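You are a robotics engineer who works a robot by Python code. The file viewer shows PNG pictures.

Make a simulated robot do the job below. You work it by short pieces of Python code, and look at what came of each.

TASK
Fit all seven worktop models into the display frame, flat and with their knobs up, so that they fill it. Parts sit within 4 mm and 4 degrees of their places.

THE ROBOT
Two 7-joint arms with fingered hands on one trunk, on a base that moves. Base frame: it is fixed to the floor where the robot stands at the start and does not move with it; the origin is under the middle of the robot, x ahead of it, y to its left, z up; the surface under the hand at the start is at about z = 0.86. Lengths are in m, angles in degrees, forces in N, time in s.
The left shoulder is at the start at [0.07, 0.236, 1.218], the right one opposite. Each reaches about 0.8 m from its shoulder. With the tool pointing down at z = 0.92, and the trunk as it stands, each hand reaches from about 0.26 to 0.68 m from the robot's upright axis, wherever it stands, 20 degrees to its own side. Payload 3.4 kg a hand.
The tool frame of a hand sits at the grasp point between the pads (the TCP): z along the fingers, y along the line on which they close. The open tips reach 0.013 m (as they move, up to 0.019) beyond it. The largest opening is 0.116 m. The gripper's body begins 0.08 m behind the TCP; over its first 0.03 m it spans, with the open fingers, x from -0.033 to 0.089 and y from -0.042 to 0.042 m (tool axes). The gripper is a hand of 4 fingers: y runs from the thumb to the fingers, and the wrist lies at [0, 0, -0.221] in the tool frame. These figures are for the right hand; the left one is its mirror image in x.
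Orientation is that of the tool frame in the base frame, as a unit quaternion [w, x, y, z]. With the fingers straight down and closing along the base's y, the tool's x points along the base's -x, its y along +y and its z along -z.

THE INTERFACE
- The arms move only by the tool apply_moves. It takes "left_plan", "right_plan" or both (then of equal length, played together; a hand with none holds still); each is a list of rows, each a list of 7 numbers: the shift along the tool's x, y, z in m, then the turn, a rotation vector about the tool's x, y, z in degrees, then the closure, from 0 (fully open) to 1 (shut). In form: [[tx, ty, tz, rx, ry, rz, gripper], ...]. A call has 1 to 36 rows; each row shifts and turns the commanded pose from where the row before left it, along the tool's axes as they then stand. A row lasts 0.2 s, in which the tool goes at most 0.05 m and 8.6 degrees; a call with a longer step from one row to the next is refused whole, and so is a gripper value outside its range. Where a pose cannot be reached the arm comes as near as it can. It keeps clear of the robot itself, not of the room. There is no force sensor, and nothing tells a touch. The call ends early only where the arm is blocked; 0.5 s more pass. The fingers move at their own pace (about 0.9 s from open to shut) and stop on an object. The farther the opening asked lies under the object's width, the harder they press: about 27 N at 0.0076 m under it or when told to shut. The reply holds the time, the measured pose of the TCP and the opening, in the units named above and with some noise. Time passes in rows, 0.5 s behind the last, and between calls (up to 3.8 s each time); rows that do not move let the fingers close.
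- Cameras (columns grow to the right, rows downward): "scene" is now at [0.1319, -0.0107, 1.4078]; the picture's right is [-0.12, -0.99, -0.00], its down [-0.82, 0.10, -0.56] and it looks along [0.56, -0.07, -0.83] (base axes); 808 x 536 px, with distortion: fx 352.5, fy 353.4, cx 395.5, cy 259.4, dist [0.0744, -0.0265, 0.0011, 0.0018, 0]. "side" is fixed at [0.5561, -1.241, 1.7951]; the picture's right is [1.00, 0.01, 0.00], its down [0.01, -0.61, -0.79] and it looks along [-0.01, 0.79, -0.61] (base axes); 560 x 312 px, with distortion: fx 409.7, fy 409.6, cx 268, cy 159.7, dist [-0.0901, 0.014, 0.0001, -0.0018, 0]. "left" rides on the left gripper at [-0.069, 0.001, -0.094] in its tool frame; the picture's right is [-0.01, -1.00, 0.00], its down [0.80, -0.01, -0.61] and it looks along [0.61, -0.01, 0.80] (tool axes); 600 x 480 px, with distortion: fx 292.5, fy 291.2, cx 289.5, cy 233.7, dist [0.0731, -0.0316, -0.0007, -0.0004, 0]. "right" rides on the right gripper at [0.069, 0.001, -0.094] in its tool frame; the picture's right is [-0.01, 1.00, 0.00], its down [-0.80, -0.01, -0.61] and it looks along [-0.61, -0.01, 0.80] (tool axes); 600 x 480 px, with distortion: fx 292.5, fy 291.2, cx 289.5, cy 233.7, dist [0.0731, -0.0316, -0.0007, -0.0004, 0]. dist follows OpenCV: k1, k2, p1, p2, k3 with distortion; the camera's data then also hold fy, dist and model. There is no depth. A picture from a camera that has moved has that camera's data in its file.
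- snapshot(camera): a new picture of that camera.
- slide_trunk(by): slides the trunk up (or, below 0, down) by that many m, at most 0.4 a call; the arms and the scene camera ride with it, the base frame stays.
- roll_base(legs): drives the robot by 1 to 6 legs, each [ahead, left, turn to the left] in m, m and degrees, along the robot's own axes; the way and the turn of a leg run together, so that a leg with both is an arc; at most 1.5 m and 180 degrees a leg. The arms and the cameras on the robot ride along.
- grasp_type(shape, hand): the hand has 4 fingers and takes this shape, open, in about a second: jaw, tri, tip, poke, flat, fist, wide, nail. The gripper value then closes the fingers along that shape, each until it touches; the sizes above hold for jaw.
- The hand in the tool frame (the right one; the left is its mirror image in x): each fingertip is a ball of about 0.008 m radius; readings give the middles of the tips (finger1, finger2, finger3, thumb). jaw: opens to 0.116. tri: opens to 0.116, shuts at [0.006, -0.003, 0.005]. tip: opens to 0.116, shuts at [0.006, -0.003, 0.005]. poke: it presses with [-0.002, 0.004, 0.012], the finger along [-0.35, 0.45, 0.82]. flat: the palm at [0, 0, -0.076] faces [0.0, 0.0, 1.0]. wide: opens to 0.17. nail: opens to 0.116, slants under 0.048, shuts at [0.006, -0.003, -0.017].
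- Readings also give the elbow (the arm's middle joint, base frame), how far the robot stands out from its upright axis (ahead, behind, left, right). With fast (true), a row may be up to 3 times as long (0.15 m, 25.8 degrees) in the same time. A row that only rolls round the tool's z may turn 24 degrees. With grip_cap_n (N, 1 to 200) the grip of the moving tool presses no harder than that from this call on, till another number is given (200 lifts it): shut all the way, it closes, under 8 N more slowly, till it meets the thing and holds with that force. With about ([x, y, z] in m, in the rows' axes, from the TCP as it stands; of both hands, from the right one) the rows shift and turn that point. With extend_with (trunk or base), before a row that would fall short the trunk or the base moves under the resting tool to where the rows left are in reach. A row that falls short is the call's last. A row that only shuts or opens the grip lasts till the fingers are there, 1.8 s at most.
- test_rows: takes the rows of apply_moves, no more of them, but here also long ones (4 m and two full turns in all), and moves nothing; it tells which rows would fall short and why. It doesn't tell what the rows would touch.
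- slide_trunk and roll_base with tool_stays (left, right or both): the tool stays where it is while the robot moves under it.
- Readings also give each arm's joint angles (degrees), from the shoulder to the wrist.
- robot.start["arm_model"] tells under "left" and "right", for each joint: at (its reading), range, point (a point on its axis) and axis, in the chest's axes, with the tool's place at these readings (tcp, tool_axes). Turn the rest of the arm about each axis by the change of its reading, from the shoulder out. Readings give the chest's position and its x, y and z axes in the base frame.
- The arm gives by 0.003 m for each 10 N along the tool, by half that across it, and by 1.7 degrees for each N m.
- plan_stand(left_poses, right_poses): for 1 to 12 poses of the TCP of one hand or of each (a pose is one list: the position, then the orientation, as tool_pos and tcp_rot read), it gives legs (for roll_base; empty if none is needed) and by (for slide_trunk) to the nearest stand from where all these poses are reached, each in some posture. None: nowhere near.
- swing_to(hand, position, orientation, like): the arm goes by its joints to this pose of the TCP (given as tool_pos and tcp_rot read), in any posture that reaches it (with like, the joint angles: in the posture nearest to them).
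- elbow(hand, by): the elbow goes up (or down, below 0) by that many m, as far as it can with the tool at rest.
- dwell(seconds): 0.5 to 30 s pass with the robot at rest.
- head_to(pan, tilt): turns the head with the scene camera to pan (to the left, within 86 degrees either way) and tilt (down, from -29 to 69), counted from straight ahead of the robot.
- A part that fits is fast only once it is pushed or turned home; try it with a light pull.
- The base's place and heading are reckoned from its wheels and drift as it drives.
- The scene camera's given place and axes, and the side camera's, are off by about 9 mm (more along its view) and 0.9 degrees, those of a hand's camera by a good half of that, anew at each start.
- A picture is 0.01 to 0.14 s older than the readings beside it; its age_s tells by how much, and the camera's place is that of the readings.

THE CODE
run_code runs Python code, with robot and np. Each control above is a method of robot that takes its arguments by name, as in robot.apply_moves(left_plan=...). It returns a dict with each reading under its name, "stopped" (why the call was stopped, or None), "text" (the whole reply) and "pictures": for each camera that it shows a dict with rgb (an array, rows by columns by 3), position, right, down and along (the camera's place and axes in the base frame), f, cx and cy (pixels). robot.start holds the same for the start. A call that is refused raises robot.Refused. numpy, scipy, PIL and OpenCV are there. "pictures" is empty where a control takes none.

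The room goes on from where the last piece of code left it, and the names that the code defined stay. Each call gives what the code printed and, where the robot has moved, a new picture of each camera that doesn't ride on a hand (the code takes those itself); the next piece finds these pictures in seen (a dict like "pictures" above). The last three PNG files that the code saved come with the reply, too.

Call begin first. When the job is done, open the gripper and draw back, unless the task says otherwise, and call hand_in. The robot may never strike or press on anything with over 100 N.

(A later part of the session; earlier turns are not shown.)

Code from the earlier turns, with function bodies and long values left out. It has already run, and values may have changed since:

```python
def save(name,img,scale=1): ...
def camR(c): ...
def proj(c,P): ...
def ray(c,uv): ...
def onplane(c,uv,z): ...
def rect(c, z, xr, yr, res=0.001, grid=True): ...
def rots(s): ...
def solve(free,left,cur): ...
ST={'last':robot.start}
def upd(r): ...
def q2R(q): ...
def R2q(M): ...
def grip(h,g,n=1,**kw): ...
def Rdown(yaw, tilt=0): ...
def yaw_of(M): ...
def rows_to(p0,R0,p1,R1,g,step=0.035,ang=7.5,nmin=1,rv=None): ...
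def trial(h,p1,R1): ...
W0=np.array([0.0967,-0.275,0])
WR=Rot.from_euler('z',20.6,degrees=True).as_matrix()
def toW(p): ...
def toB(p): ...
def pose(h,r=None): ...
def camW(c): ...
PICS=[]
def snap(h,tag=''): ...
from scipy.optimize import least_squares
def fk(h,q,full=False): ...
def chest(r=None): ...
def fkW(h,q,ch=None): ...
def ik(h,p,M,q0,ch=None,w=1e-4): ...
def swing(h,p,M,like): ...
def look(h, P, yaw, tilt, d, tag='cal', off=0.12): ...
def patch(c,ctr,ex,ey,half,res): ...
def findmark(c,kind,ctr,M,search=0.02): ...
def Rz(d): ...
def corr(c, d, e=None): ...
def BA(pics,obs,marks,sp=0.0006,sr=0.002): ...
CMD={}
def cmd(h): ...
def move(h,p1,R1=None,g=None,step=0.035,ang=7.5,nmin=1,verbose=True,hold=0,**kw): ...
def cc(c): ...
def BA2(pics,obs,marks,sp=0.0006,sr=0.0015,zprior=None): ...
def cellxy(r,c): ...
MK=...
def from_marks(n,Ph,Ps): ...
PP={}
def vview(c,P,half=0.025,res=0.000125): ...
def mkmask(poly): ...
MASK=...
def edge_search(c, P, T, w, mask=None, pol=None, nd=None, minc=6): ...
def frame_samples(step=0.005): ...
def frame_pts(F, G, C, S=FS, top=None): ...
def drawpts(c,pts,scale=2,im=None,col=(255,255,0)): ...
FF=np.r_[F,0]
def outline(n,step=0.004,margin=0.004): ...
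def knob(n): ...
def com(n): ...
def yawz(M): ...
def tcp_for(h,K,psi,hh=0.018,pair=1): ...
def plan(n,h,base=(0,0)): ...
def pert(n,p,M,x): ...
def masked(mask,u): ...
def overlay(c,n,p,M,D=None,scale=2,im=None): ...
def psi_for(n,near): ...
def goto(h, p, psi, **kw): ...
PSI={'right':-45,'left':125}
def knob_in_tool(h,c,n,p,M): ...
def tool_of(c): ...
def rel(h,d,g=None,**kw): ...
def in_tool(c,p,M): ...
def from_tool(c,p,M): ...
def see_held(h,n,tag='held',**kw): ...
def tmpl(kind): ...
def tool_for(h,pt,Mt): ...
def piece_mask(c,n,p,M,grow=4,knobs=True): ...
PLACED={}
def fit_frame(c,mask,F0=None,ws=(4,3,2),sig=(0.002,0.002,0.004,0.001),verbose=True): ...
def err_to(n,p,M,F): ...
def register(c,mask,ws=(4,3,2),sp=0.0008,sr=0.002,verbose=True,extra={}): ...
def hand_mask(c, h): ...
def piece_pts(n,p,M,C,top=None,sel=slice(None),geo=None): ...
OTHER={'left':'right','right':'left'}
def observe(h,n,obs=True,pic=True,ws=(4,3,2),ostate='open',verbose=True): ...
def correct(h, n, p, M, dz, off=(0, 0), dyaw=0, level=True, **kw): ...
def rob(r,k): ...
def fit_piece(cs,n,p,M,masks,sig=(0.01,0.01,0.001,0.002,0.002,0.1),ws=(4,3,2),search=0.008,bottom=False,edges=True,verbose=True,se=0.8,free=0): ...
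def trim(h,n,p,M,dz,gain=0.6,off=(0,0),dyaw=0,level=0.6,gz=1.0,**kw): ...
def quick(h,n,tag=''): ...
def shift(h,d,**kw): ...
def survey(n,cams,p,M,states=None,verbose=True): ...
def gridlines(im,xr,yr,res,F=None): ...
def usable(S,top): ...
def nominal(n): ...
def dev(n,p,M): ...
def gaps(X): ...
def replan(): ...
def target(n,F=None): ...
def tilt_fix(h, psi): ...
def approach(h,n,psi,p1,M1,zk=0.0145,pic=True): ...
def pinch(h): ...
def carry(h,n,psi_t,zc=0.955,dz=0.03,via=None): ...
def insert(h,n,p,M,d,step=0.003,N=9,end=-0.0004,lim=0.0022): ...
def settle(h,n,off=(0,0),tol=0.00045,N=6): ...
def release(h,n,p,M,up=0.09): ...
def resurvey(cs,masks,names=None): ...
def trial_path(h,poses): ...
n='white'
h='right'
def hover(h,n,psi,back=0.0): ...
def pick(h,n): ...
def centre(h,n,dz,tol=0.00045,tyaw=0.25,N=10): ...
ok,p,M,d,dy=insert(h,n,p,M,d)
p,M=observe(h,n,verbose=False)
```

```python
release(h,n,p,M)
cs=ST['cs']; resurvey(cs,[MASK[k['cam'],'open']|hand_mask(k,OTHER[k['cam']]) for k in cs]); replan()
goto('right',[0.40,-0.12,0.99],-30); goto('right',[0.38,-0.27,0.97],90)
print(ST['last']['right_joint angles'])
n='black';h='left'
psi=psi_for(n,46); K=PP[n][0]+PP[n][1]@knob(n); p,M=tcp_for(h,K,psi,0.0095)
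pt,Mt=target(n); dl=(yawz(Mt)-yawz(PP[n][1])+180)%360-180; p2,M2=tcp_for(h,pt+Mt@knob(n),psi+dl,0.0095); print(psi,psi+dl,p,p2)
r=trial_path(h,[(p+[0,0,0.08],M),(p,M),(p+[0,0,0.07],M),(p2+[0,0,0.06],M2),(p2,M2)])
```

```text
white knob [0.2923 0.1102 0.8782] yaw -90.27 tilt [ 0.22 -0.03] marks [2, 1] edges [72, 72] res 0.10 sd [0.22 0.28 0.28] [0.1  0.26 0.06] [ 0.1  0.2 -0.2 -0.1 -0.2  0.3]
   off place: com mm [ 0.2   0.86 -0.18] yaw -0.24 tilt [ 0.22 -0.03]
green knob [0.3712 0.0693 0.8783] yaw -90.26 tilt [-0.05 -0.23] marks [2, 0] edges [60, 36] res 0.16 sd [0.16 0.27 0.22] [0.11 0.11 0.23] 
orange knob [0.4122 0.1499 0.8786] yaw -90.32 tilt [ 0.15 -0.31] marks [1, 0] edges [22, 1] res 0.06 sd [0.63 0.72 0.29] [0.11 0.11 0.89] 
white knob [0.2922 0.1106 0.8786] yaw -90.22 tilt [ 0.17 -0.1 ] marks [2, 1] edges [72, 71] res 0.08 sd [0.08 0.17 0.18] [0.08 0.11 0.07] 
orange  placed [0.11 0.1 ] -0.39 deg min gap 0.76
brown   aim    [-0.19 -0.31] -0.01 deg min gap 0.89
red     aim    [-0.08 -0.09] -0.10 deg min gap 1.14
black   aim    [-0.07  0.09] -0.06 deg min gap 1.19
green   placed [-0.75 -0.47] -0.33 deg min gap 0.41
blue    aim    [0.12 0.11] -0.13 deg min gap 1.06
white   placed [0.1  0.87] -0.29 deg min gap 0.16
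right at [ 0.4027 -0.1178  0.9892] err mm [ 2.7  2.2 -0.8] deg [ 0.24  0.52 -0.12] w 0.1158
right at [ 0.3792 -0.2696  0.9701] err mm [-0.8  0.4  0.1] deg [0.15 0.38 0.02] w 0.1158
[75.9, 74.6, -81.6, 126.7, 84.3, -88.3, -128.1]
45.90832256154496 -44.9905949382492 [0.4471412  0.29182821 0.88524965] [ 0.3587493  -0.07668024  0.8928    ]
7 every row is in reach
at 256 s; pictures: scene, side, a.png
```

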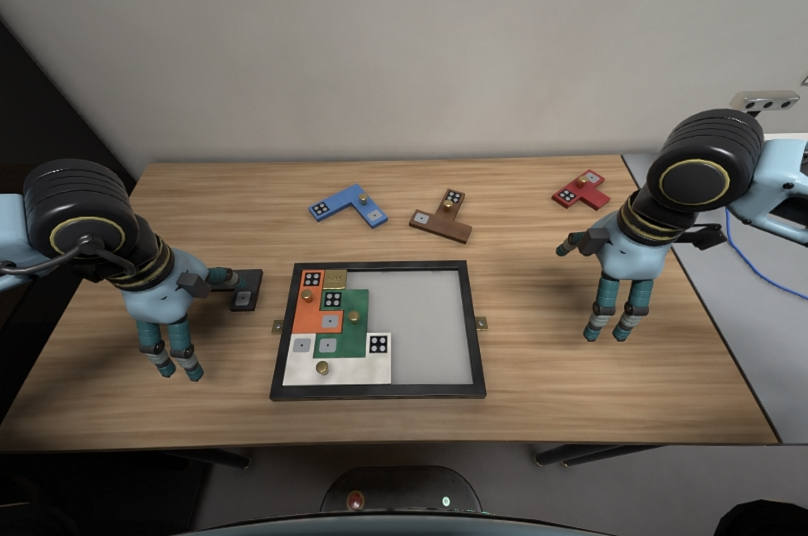

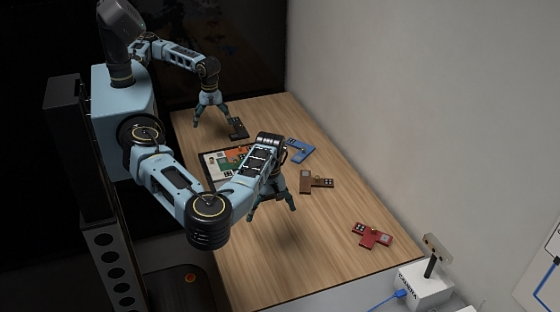

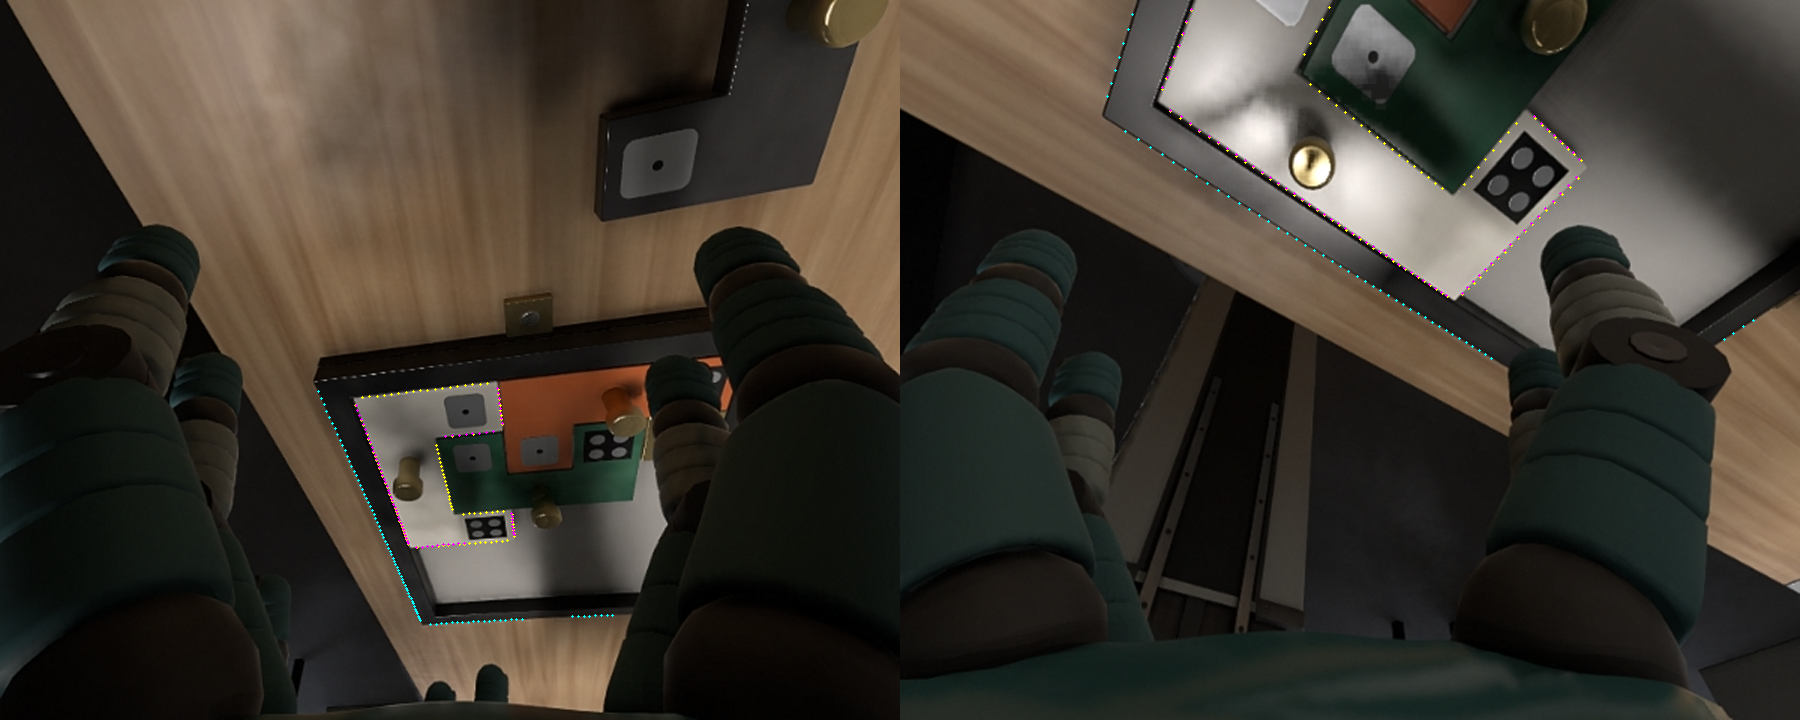

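```python
p1,M1=hover(h,n,psi)
psi=psi_for(n,psi)
p1,M1=approach(h,n,psi,p1,M1)
```

```text
left at [0.4505 0.2902 0.9796] err mm [ 3.4 -1.6  0.9] deg [-0.25  0.06  0.24] w 0.1162
black knob [0.4596 0.305  0.8712] yaw 1.00 tilt [0.01 0.  ] marks [1] edges [50] res 0.16 sd [0.31 0.42 0.88] [0.11 0.11 0.12] 
[73.3, 65.8, -73.3, 109.5, -95.7, 93.4, -1.2] moved mm [-0.8 -0.5  0.5]
left at [0.4443 0.2913 0.9137] err mm [ 1.3 -1.6 -0.6] deg [-0.25  0.06  0.15] w 0.0407
black knob [0.4613 0.3048 0.871 ] yaw 1.05 tilt [ 0.01 -0.01] marks [1] edges [40] res 0.16 sd [0.33 0.5  0.72] [0.11 0.11 0.12] 
  knob off [-2.9 -2.2 27.7]
  knob off [-0.4  1.2  1.7]
  knob off [ 0.1 -0.3  0.3]
at 263 s; pictures: scene, side, b.png, a.png
```

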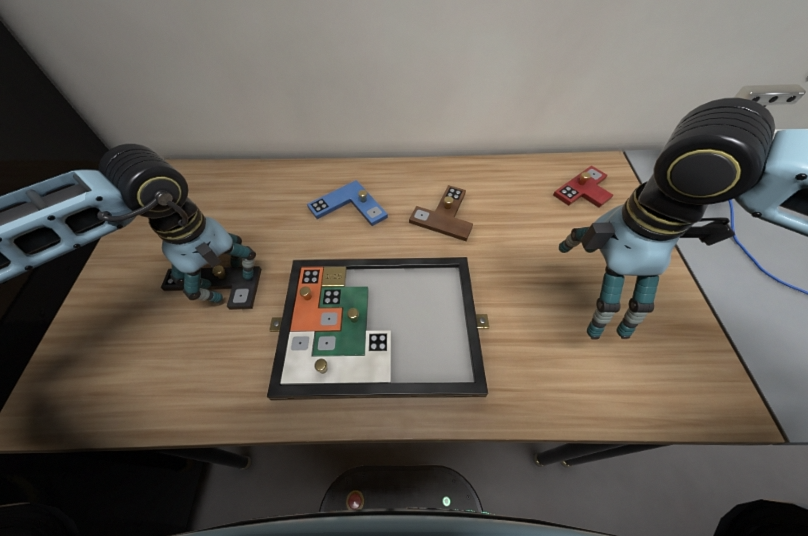

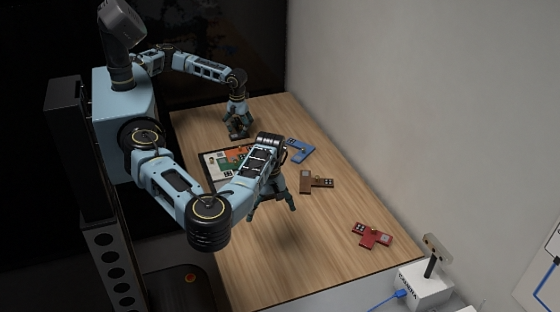

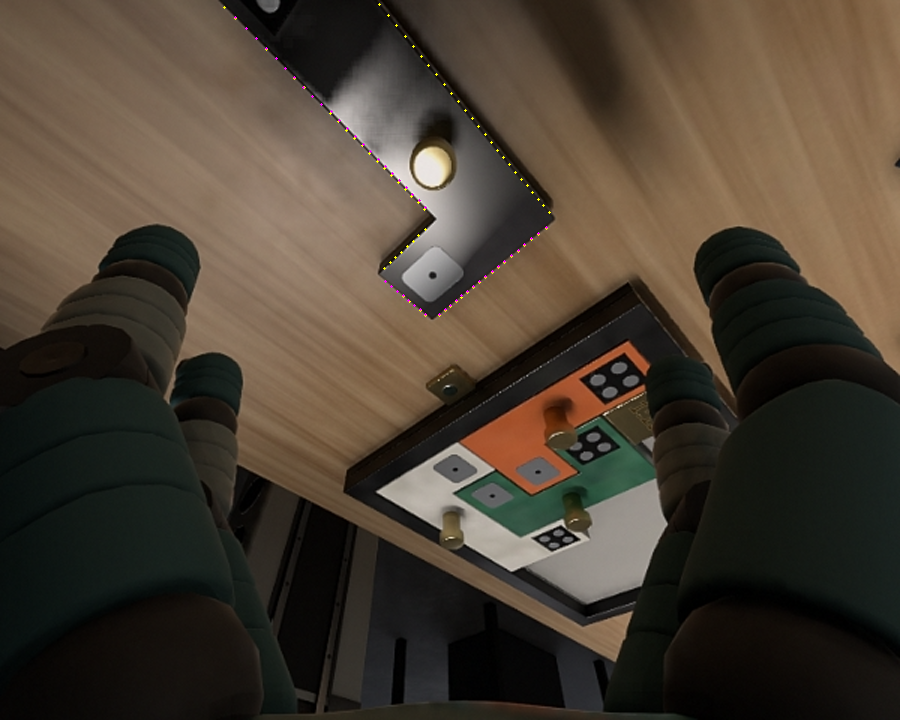

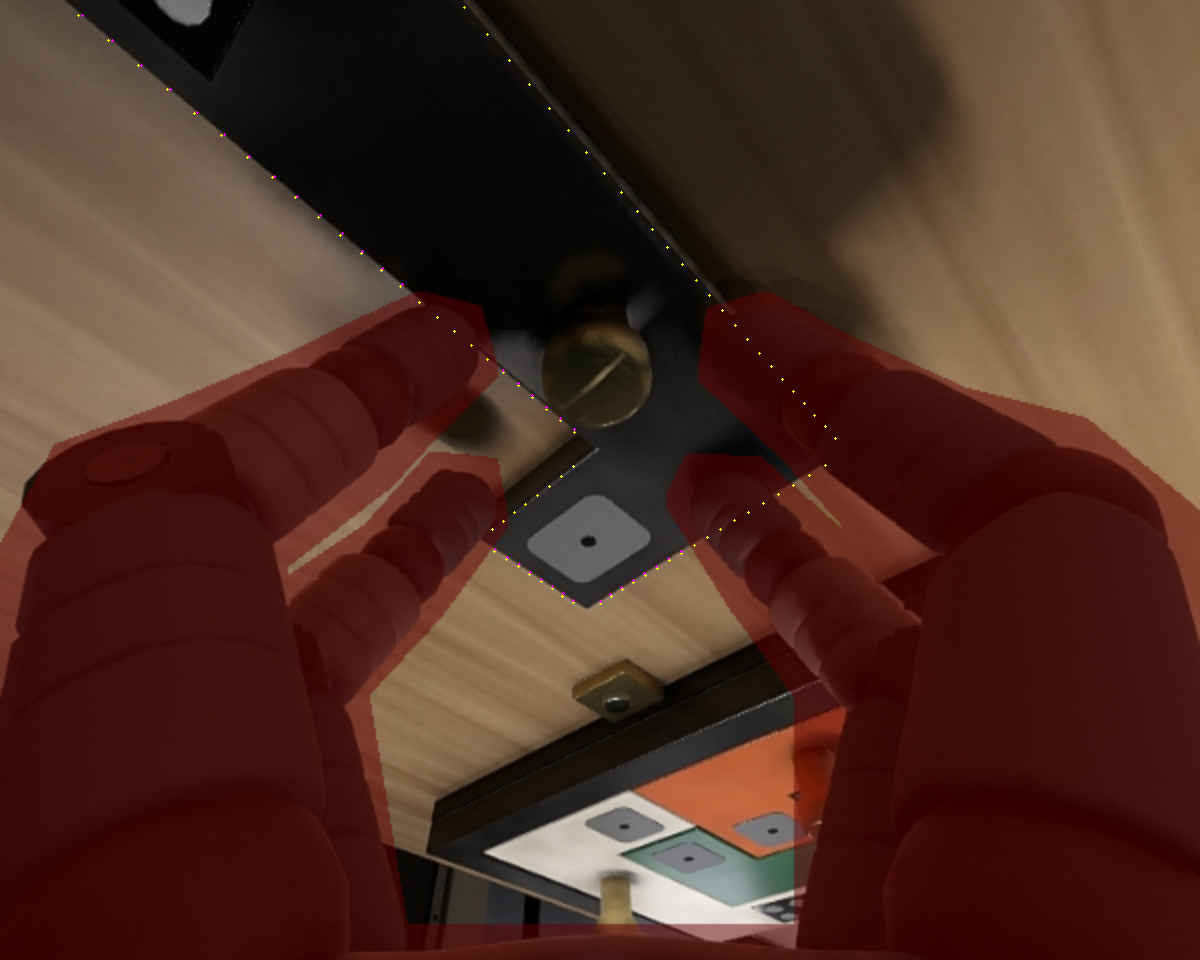

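```python
pick(h,n)
```

```text
0.0054 [[-0.0194, 0.0118, 0.0034], [0.0177, 0.0059, 0.0041], [0.0188, -0.004, 0.0045], [-0.0184, -0.0099, 0.0039]]
black knob [0.4596 0.3042 0.8709] yaw 0.81 tilt [ 0.2  -0.09] marks [0] edges [25] res 0.07 sd [0.55 1.53 0.85] [1.58 0.93 0.78] 
   in tool: knob [-0.0184  0.0002  0.0146] yaw -134.66 tilt [ 0.26 -0.27]
black knob [0.4582 0.3056 0.8857] yaw 0.84 tilt [-0.48 -0.24] marks [0] edges [25] res 0.05 sd [0.55 1.54 0.85] [1.57 0.93 0.77] 
   in tool: knob [-0.0184 -0.      0.0145] yaw -134.70 tilt [0.78 0.01]
black knob [0.4582 0.3055 0.8857] yaw 0.82 tilt [-0.47 -0.29] marks [0] edges [25] res 0.03 sd [0.55 1.54 0.85] [1.57 0.93 0.76] 
   in tool: knob [-0.0184 -0.      0.0144] yaw -134.68 tilt [ 0.82 -0.02]
at 269 s; pictures: scene, side, a.png
```

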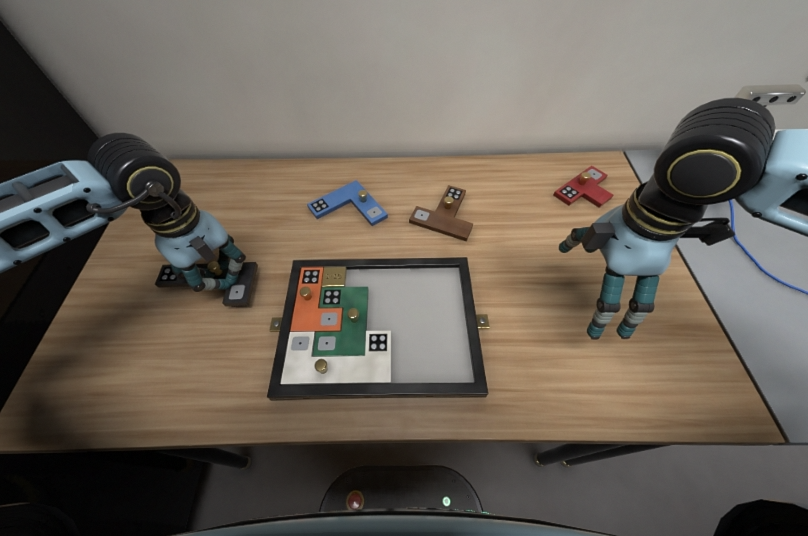

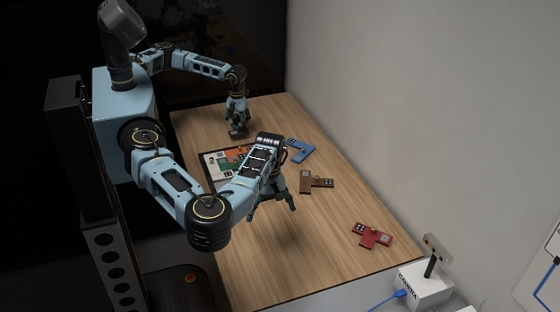

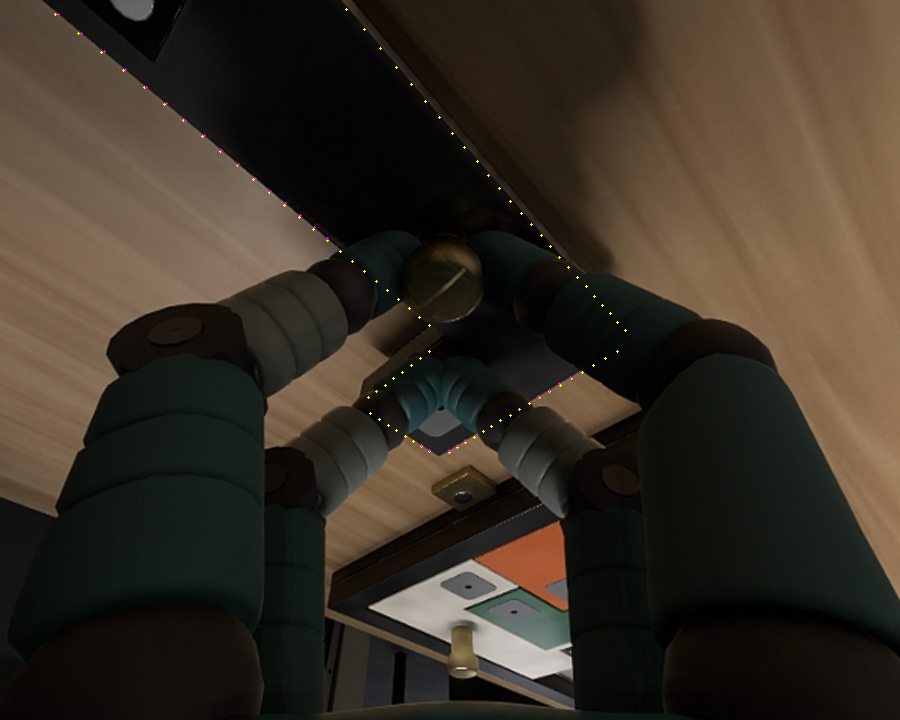

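```python
carry(h,n,-45,zc=0.96,dz=0.03)
goto('right',[0.385,-0.235,0.965],90,hold=2)
p,M=observe(h,n,ws=(5,4,3,2))
```

```text
to [ 0.3593 -0.0773  0.893 ] -44.671341443676226
left at [ 0.3623 -0.0795  0.96  ] err mm [ 2.6 -3.5  0. ] deg [-0.1   0.06  0.06] w 0.0054
left at [ 0.3575 -0.0758  0.9219] err mm [ 0.9 -2.  -1.1] deg [-0.09 -0.09  0.12] w 0.0054
[74.5, 3.9, -89.3, 95.8, -105.3, 91.7, -42.8] [0.454, 0.263, 0.295, 0.56]
right at [ 0.3848 -0.2337  0.9635] err mm [-0.2  1.3 -1.5] deg [0.15 0.38 0.02] w 0.1158
reg left [ 1.42 -0.43 -0.06] [-0.04 -0.1   0.02] n 56 res 0.11 []
reg right [0.06 0.56 0.61] [0.04 0.01 0.04] n 80 res 0.08 []
black knob [ 0.3714 -0.0897  0.908 ] yaw -89.23 tilt [0.33 0.87] marks [0, 1] edges [25, 35] res 0.10 sd [0.47 0.44 0.4 ] [0.5  0.45 0.27] [ 0.1 -0.1 -0.1 -0.1  0.1  0.1]
   in tool: knob [-0.0193 -0.0002  0.0134] yaw -135.43 tilt [0.86 1.02]
   off place: com mm [-0.91  0.48 29.51] yaw 0.76 tilt [0.33 0.87]
at 277 s; pictures: scene, side, a.png
```

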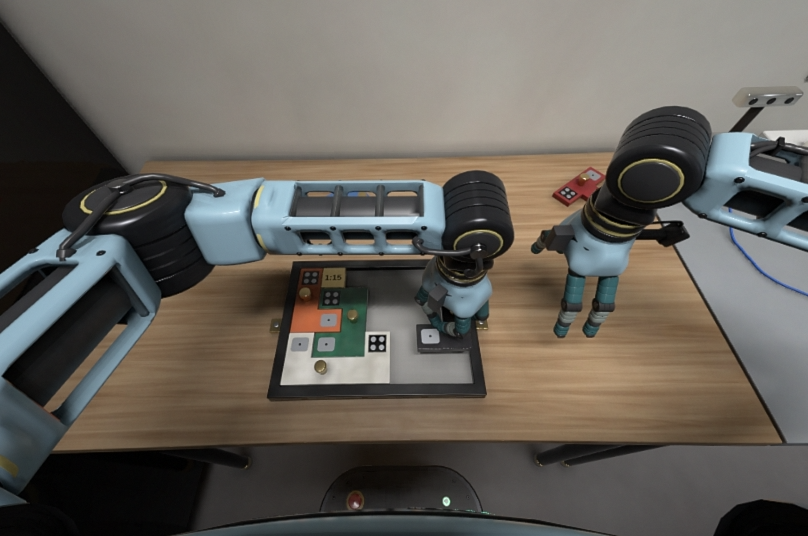

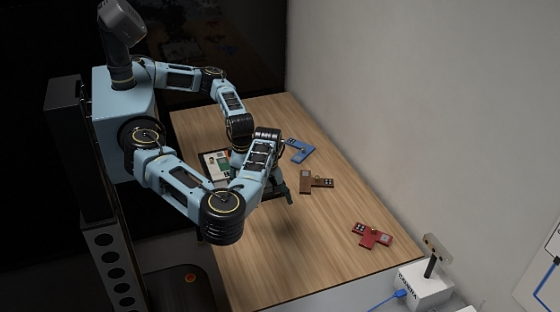

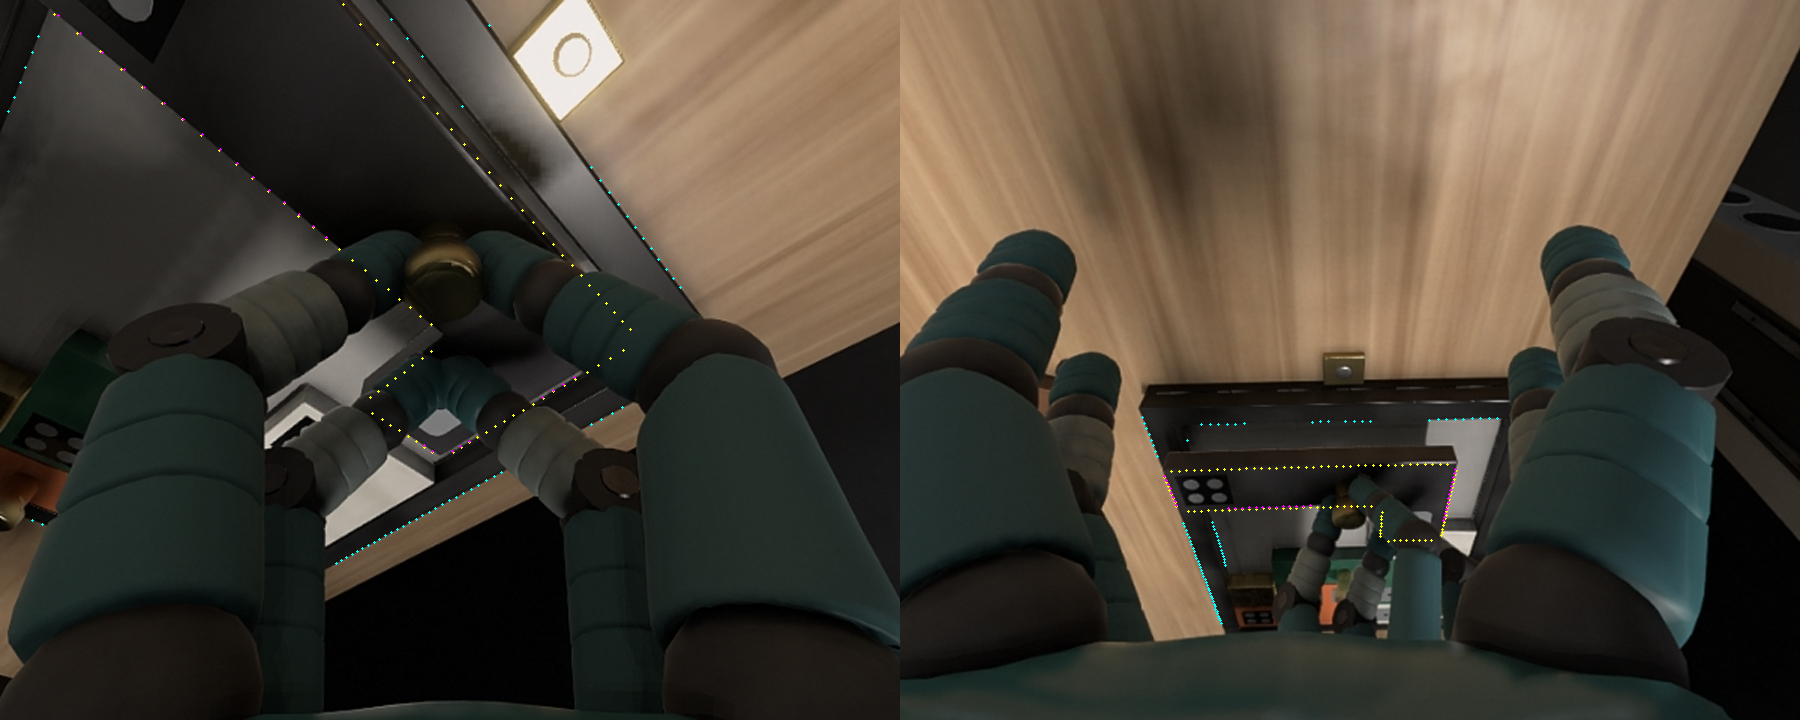

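```python
correct(h,n,p,M,0.015,off=(-0.003,0.003),step=0.008,hold=2)
p,M,d,dy=quick(h,n)
trim(h,n,p,M,0.003,off=(-0.003,0.003),gain=0.6,level=0.6)
p,M,d,dy=quick(h,n)
p,M=observe(h,n)
```

```text
left at [ 0.3568 -0.0756  0.9088] err mm [ 2.3 -4.4  0.4] deg [-0.3   0.23  0.29] w 0.0054
 off [-2.03  1.53 14.74] yaw -0.04 tilt [-0.    0.07] | read-cmd [ 2.3 -4.4  0.4] t 278.4
 off [-2.83  3.2   4.46] yaw -0.07 tilt [-0.01  0.19] | read-cmd [ 1.2 -3.5  2. ] t 280.1
reg left [-0.3   0.45  0.1 ] [ 0.01  0.03 -0.04] n 43 res 0.06 []
reg right [0.05 0.52 0.62] [0.05 0.01 0.03] n 72 res 0.06 []
black knob [ 0.3693 -0.0869  0.8828] yaw -90.06 tilt [-0.02  0.18] marks [0, 1] edges [24, 38] res 0.18 sd [0.49 0.5  0.43] [0.51 0.56 0.33] [-0.2 -0.2  0.1  0.2  0.2 -0.1]
   in tool: knob [-0.0197  0.      0.0131] yaw -135.12 tilt [1.22 0.64]
   off place: com mm [-2.84  3.19  4.47] yaw -0.07 tilt [-0.02  0.18]
at 280 s; pictures: scene, side, a.png
```

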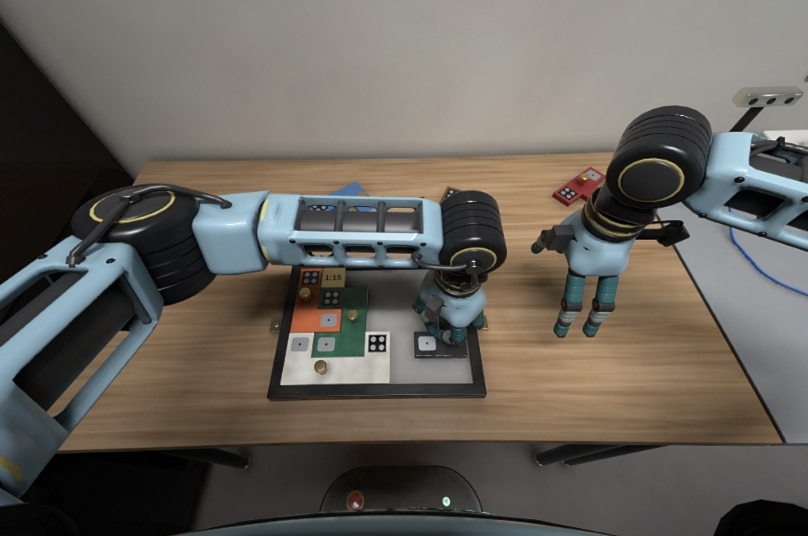

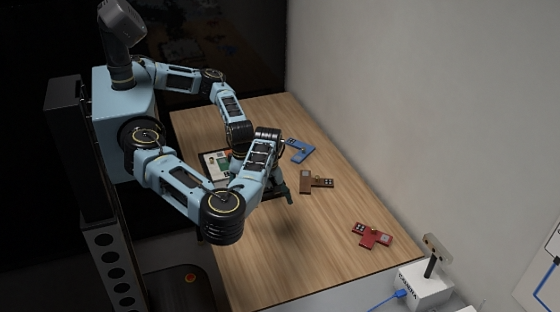

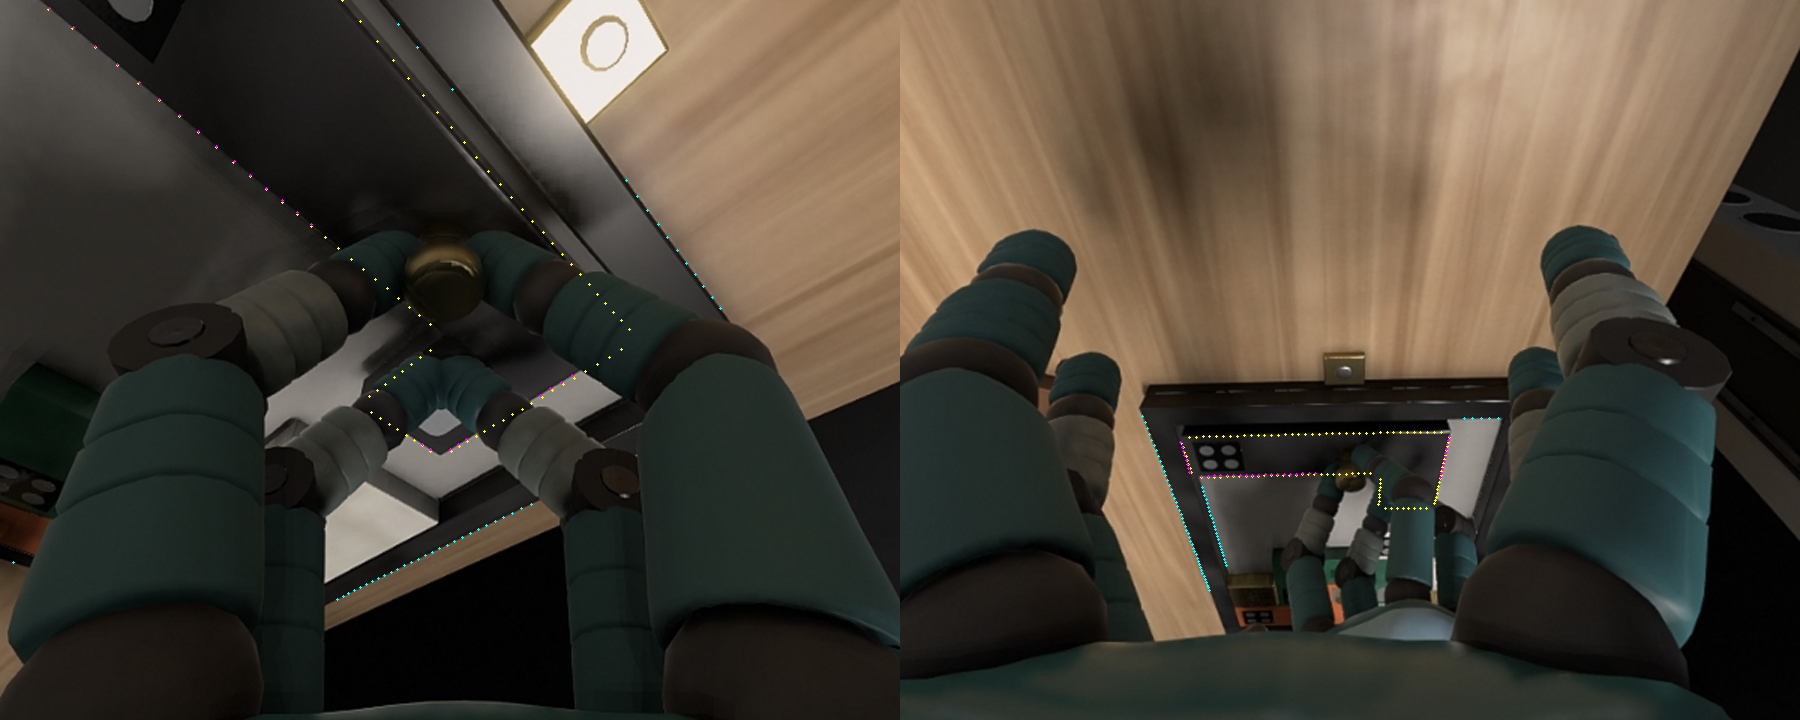

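```python
trim(h,n,p,M,0.0015,off=(0,-0.0007),gain=1.0,level=0.3,step=0.002)
p,M,d,dy=quick(h,n)
p,M=settle(h,n,off=(0.0001,-0.0008))
release(h,n,p,M)
goto('left',[0.40,0.12,1.0],-10); goto('left',[0.42,0.28,1.0],45)
look('right',[0.372,-0.02,0.878],90,22,0.28,'top'); PSI['right']=90; t1=cc(PICS[-1])
look('right',[0.372,0.03,0.878],0,22,0.29,'top'); PSI['right']=0; t2=cc(PICS[-1])
mo=MASK['right','open']
resurvey([t1,t2],[mo,mo]); resurvey([t1,t2],[mo,mo]); replan()
k2=register(t1,mo)
save('b.png',gridlines(rect(k2,0.8782,(0.24,0.50),(-0.14,0.20),0.00025,grid=False),(0.24,0.50),(-0.14,0.20),0.00025))
```

```text
off [ 0.69 -0.28  1.22] yaw 0.02 tilt [-0.12  0.04] | read-cmd [ 2.5 -1.5 -0.8] t 281.2
s off [ 0.72 -0.27  1.22] yaw 0.04 tilt [-0.09  0.04] | read-cmd [ 2.5 -1.5 -0.8] t 281.2
s0 off [ 0.32 -2.16  0.82] yaw -0.23 tilt [-0.73 -0.37] | read-cmd [ 3.1 -4.1  0.8] t 281.9
s1 off [-0.19 -0.17  0.43] yaw 0.47 tilt [-0.14  0.19] | read-cmd [ 1.9 -2.   1.1] t 282.6
s2 off [-0.05 -0.28  0.52] yaw 0.41 tilt [-0.05  0.11] | read-cmd [ 1.9 -1.9  1.4] t 283.1
s3 off [0.18 0.03 0.36] yaw 0.11 tilt [-0.03  0.1 ] | read-cmd [ 1.9 -1.7  1.7] t 283.6
s4 off [ 1.16  0.8  -0.05] yaw 0.18 tilt [0.61 0.36] | read-cmd [ 3.6 -2.8  1.7] t 284.3
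s5 off [ 1.13  0.86 -0.09] yaw 0.16 tilt [0.56 0.29] | read-cmd [ 4.1 -2.2  1.5] t 284.7
black knob [ 0.3721 -0.0909  0.8786] yaw -89.74 tilt [0.25 0.32] marks [1, 2] edges [51, 59] res 0.11 sd [0.26 0.28 0.35] [0.33 0.2  0.12] [-0.1 -0.2 -0.   0.1  0.2 -0. ]
   off place: com mm [-0.15 -0.78  0.26] yaw 0.25 tilt [0.25 0.32]
left at [0.4031 0.1168 1.0008] err mm [ 3.1 -3.2  0.8] deg [-0.25 -0.05 -0.05] w 0.1151
left at [0.4247 0.2767 0.9996] err mm [ 4.7 -3.3 -0.4] deg [-0.09 -0.14  0.06] w 0.1151
right at [ 0.3735 -0.0272  1.042 ] err mm [0.5 5.1 0. ] deg [ 0.19  0.26 -0.33] w 0.1158
   j [107.0, 8.4, -100.0, 99.7, 105.1, -101.8, -91.3]
right at [0.3587 0.0306 1.0521] err mm [0.4 1.6 0.2] deg [ 0.2   0.22 -0.45] w 0.1158
   j [106.3, 10.5, -101.5, 88.3, 127.9, -88.0, -16.5]
green knob [0.3716 0.0695 0.8782] yaw -90.20 tilt [-0.05 -0.21] marks [2, 2] edges [39, 30] res 0.24 sd [0.12 0.12 0.23] [0.11 0.11 0.12] 
orange knob [0.4122 0.1498 0.8786] yaw -90.18 tilt [ 0.15 -0.3 ] marks [2, 1] edges [58, 19] res 0.10 sd [0.11 0.16 0.24] [0.11 0.11 0.14] 
white knob [0.2924 0.1105 0.8784] yaw -90.24 tilt [ 0.18 -0.09] marks [2, 2] edges [64, 95] res 0.08 sd [0.07 0.11 0.2 ] [0.1  0.11 0.07] 
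black knob [ 0.3721 -0.0909  0.8785] yaw -89.93 tilt [0.24 0.33] marks [2, 2] edges [56, 49] res 0.20 sd [0.08 0.08 0.2 ] [0.11 0.1  0.06] 
green knob [0.3716 0.0694 0.8782] yaw -90.22 tilt [-0.04 -0.21] marks [2, 2] edges [38, 30] res 0.24 sd [0.12 0.12 0.23] [0.11 0.11 0.12] 
orange knob [0.4123 0.1497 0.8786] yaw -90.20 tilt [ 0.15 -0.3 ] marks [2, 1] edges [58, 19] res 0.10 sd [0.11 0.16 0.24] [0.11 0.11 0.14] 
white knob [0.2925 0.1105 0.8783] yaw -90.26 tilt [ 0.19 -0.09] marks [2, 2] edges [64, 95] res 0.07 sd [0.07 0.11 0.2 ] [0.1  0.11 0.07] 
black knob [ 0.3721 -0.0909  0.8785] yaw -89.94 tilt [0.22 0.33] marks [2, 2] edges [56, 49] res 0.20 sd [0.08 0.08 0.2 ] [0.11 0.1  0.06] 
orange  placed [ 0.29 -0.07] -0.27 deg min gap 0.76
brown   aim    [-0.14 -0.43] -0.05 deg min gap 1.14
red     aim    [-0.11 -0.54] -0.12 deg min gap 1.19
black   placed [-0.18 -0.74] -0.01 deg min gap 0.44
green   placed [-0.36 -0.39] -0.29 deg min gap 0.65
blue    aim    [ 0.08 -0.03] -0.15 deg min gap 1.08
white   placed [0.35 0.69] -0.33 deg min gap 0.32
reg right [ 0.48  0.06 -0.25] [-0.07 -0.07  0.02] n 179 res 0.14 [('green', [0.0, 0.0]), ('green', [0.0, 0.0]), ('orange', [-0.0, 0.0]), ('orange', [0.0, -0.0]), ('white', [-0.0, 0.0]), ('white', [0.0, 0.0]), ('black', [-0.1, -0.1]), ('black', [0.1, 0.0])]
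at 302 s; pictures: scene, side, a.png, b.png
```

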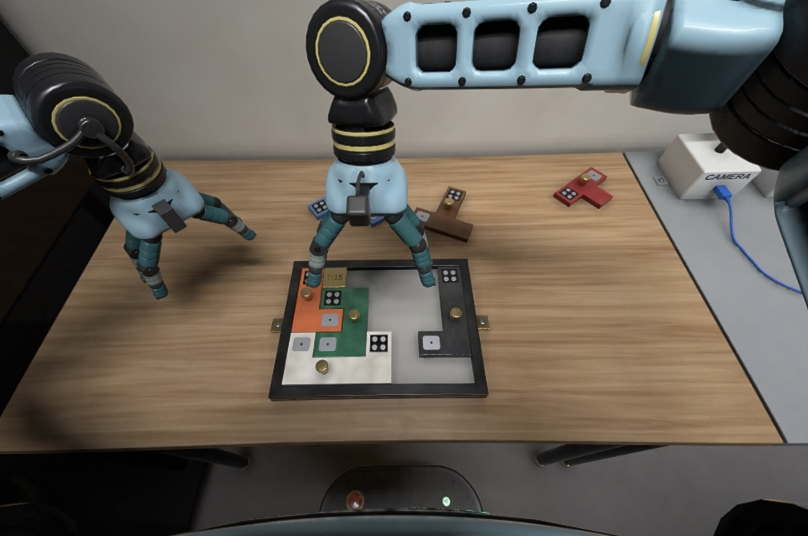

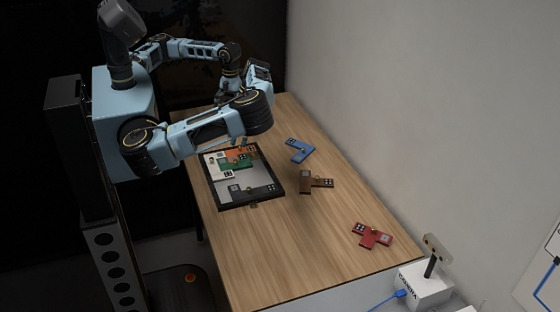

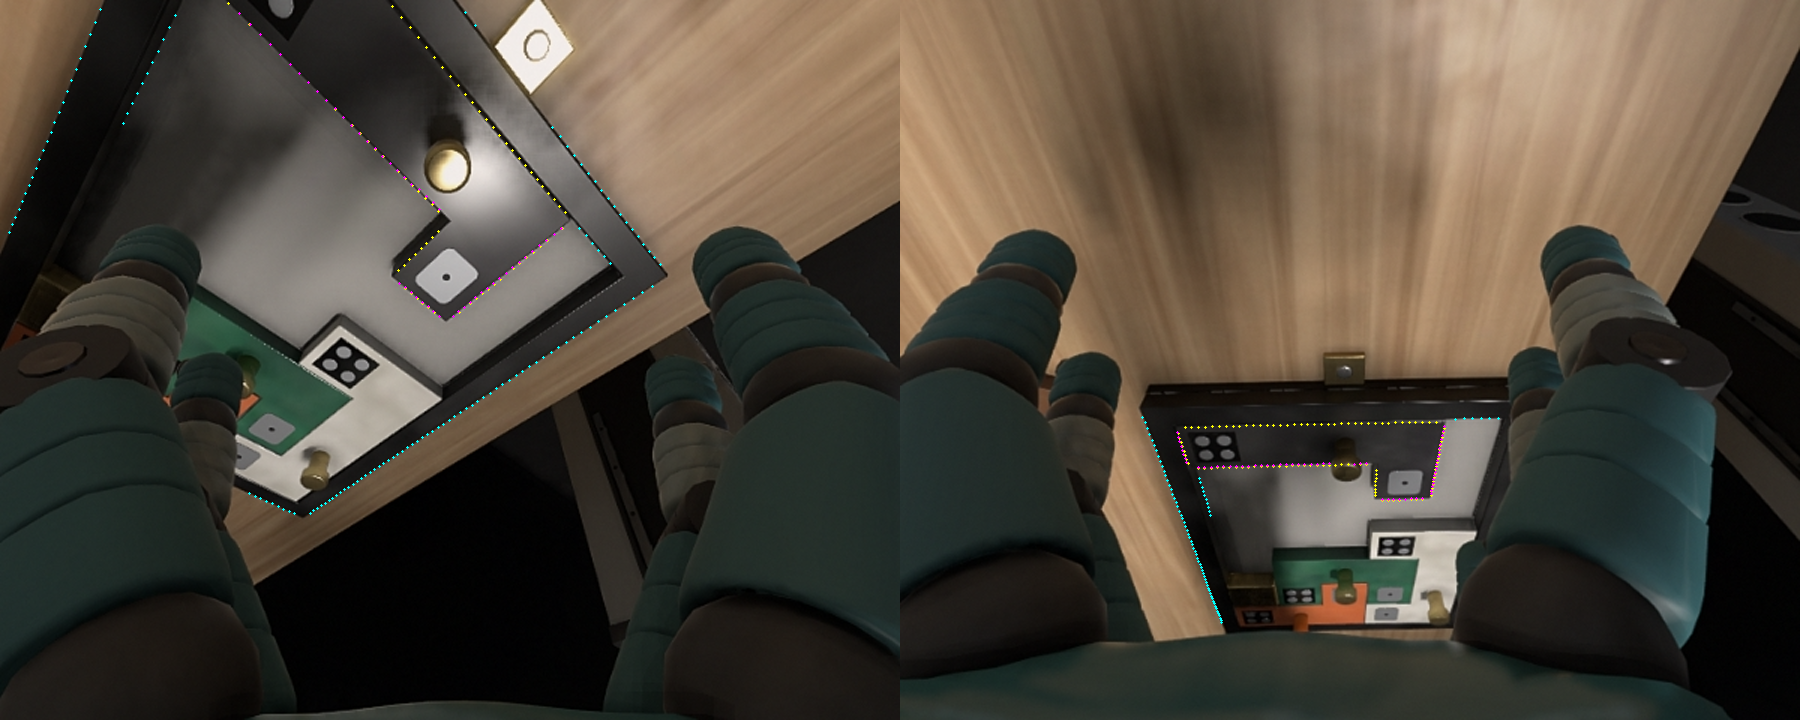

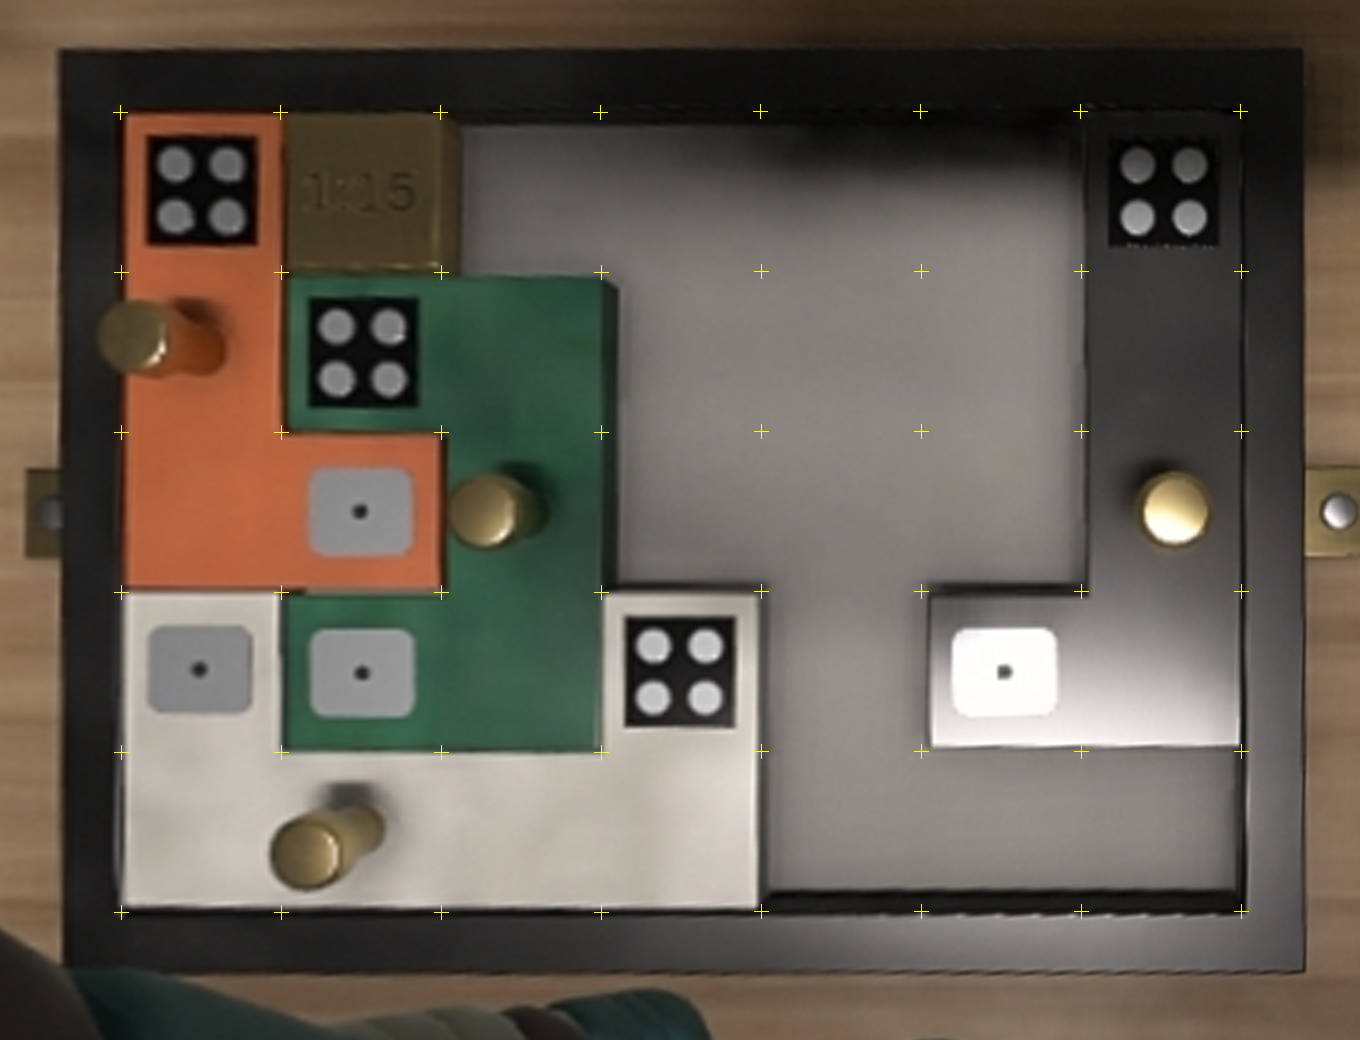

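```python
def reanchor(h):
    global W0,WR
    for it in range(2):
        c=cc(snap(h,'anchor')); A=[];B=[]
        for n_,(p_,M_) in PLACED.items():
            for kind,cell in zip(('hob','sink'),MK[n_]):
                Q=p_+M_@cellxy(*cell)
                if masked(MASK[h,'open'],proj(c,Q)): continue
                uv,s,P=findmark(c,kind,Q,M_,0.014 if it==0 else 0.004)
                if uv is not None and s>0.88: A.append(P[:2]); B.append(Q[:2])
        A=np.array(A);B=np.array(B); assert len(A)>=4
        def f(x): return (A@Rz(x[2])[:2,:2].T+x[:2]-B).ravel()
        s=least_squares(f,np.zeros(3),loss='soft_l1',f_scale=0.0005,x_scale=[1e-3,1e-3,0.1]); x=s.x
        print('anchor',len(A),(x[:2]*1e3).round(1),'%.2f deg'%x[2],'res mm',np.abs(s.fun).max()*1e3,'at frame',((Rz(x[2])[:2,:2]@FF[:2]+x[:2]-FF[:2])*1e3).round(1))
        Rn=Rz(x[2]); t=np.r_[x[:2],0]
        WR=WR@Rn.T; W0=W0-WR@t
        for k_ in CMD: CMD[k_]=(Rn@CMD[k_][0]+t,Rn@CMD[k_][1])
def roll(ahead,left):
    ch0=chest(); r=upd(robot.roll_base(legs=[[ahead,left,0]])); CMD.clear(); print(r['robot x, y, heading'],chest()[0].round(3))
look('right',[0.372-0.06,0.03,0.878],-90,22,0.28,'x'); PSI['right']=-90
roll(0.06,0)
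upd(robot.dwell(seconds=1))
reanchor('right')
save('a.png',PICS[-1]['rgb'],1.5)
```

```text
right at [0.3131 0.0446 1.0417] err mm [ 2.1  2.3 -0.3] deg [-0.01  0.27 -0.22] w 0.1158
   j [132.3, 20.8, -118.7, 126.8, 120.0, -38.5, 87.2]
[0.1564, -0.2477, 20.6] [0.064 0.004 1.218]
anchor 7 [-2.4 -1.5] 0.02 deg res mm 0.09050721021082453 at frame [-2.4 -1.4]
anchor 7 [-0.  0.] -0.00 deg res mm 0.08775887449619102 at frame [-0.  0.]
at 308 s; pictures: scene, side, a.png
```

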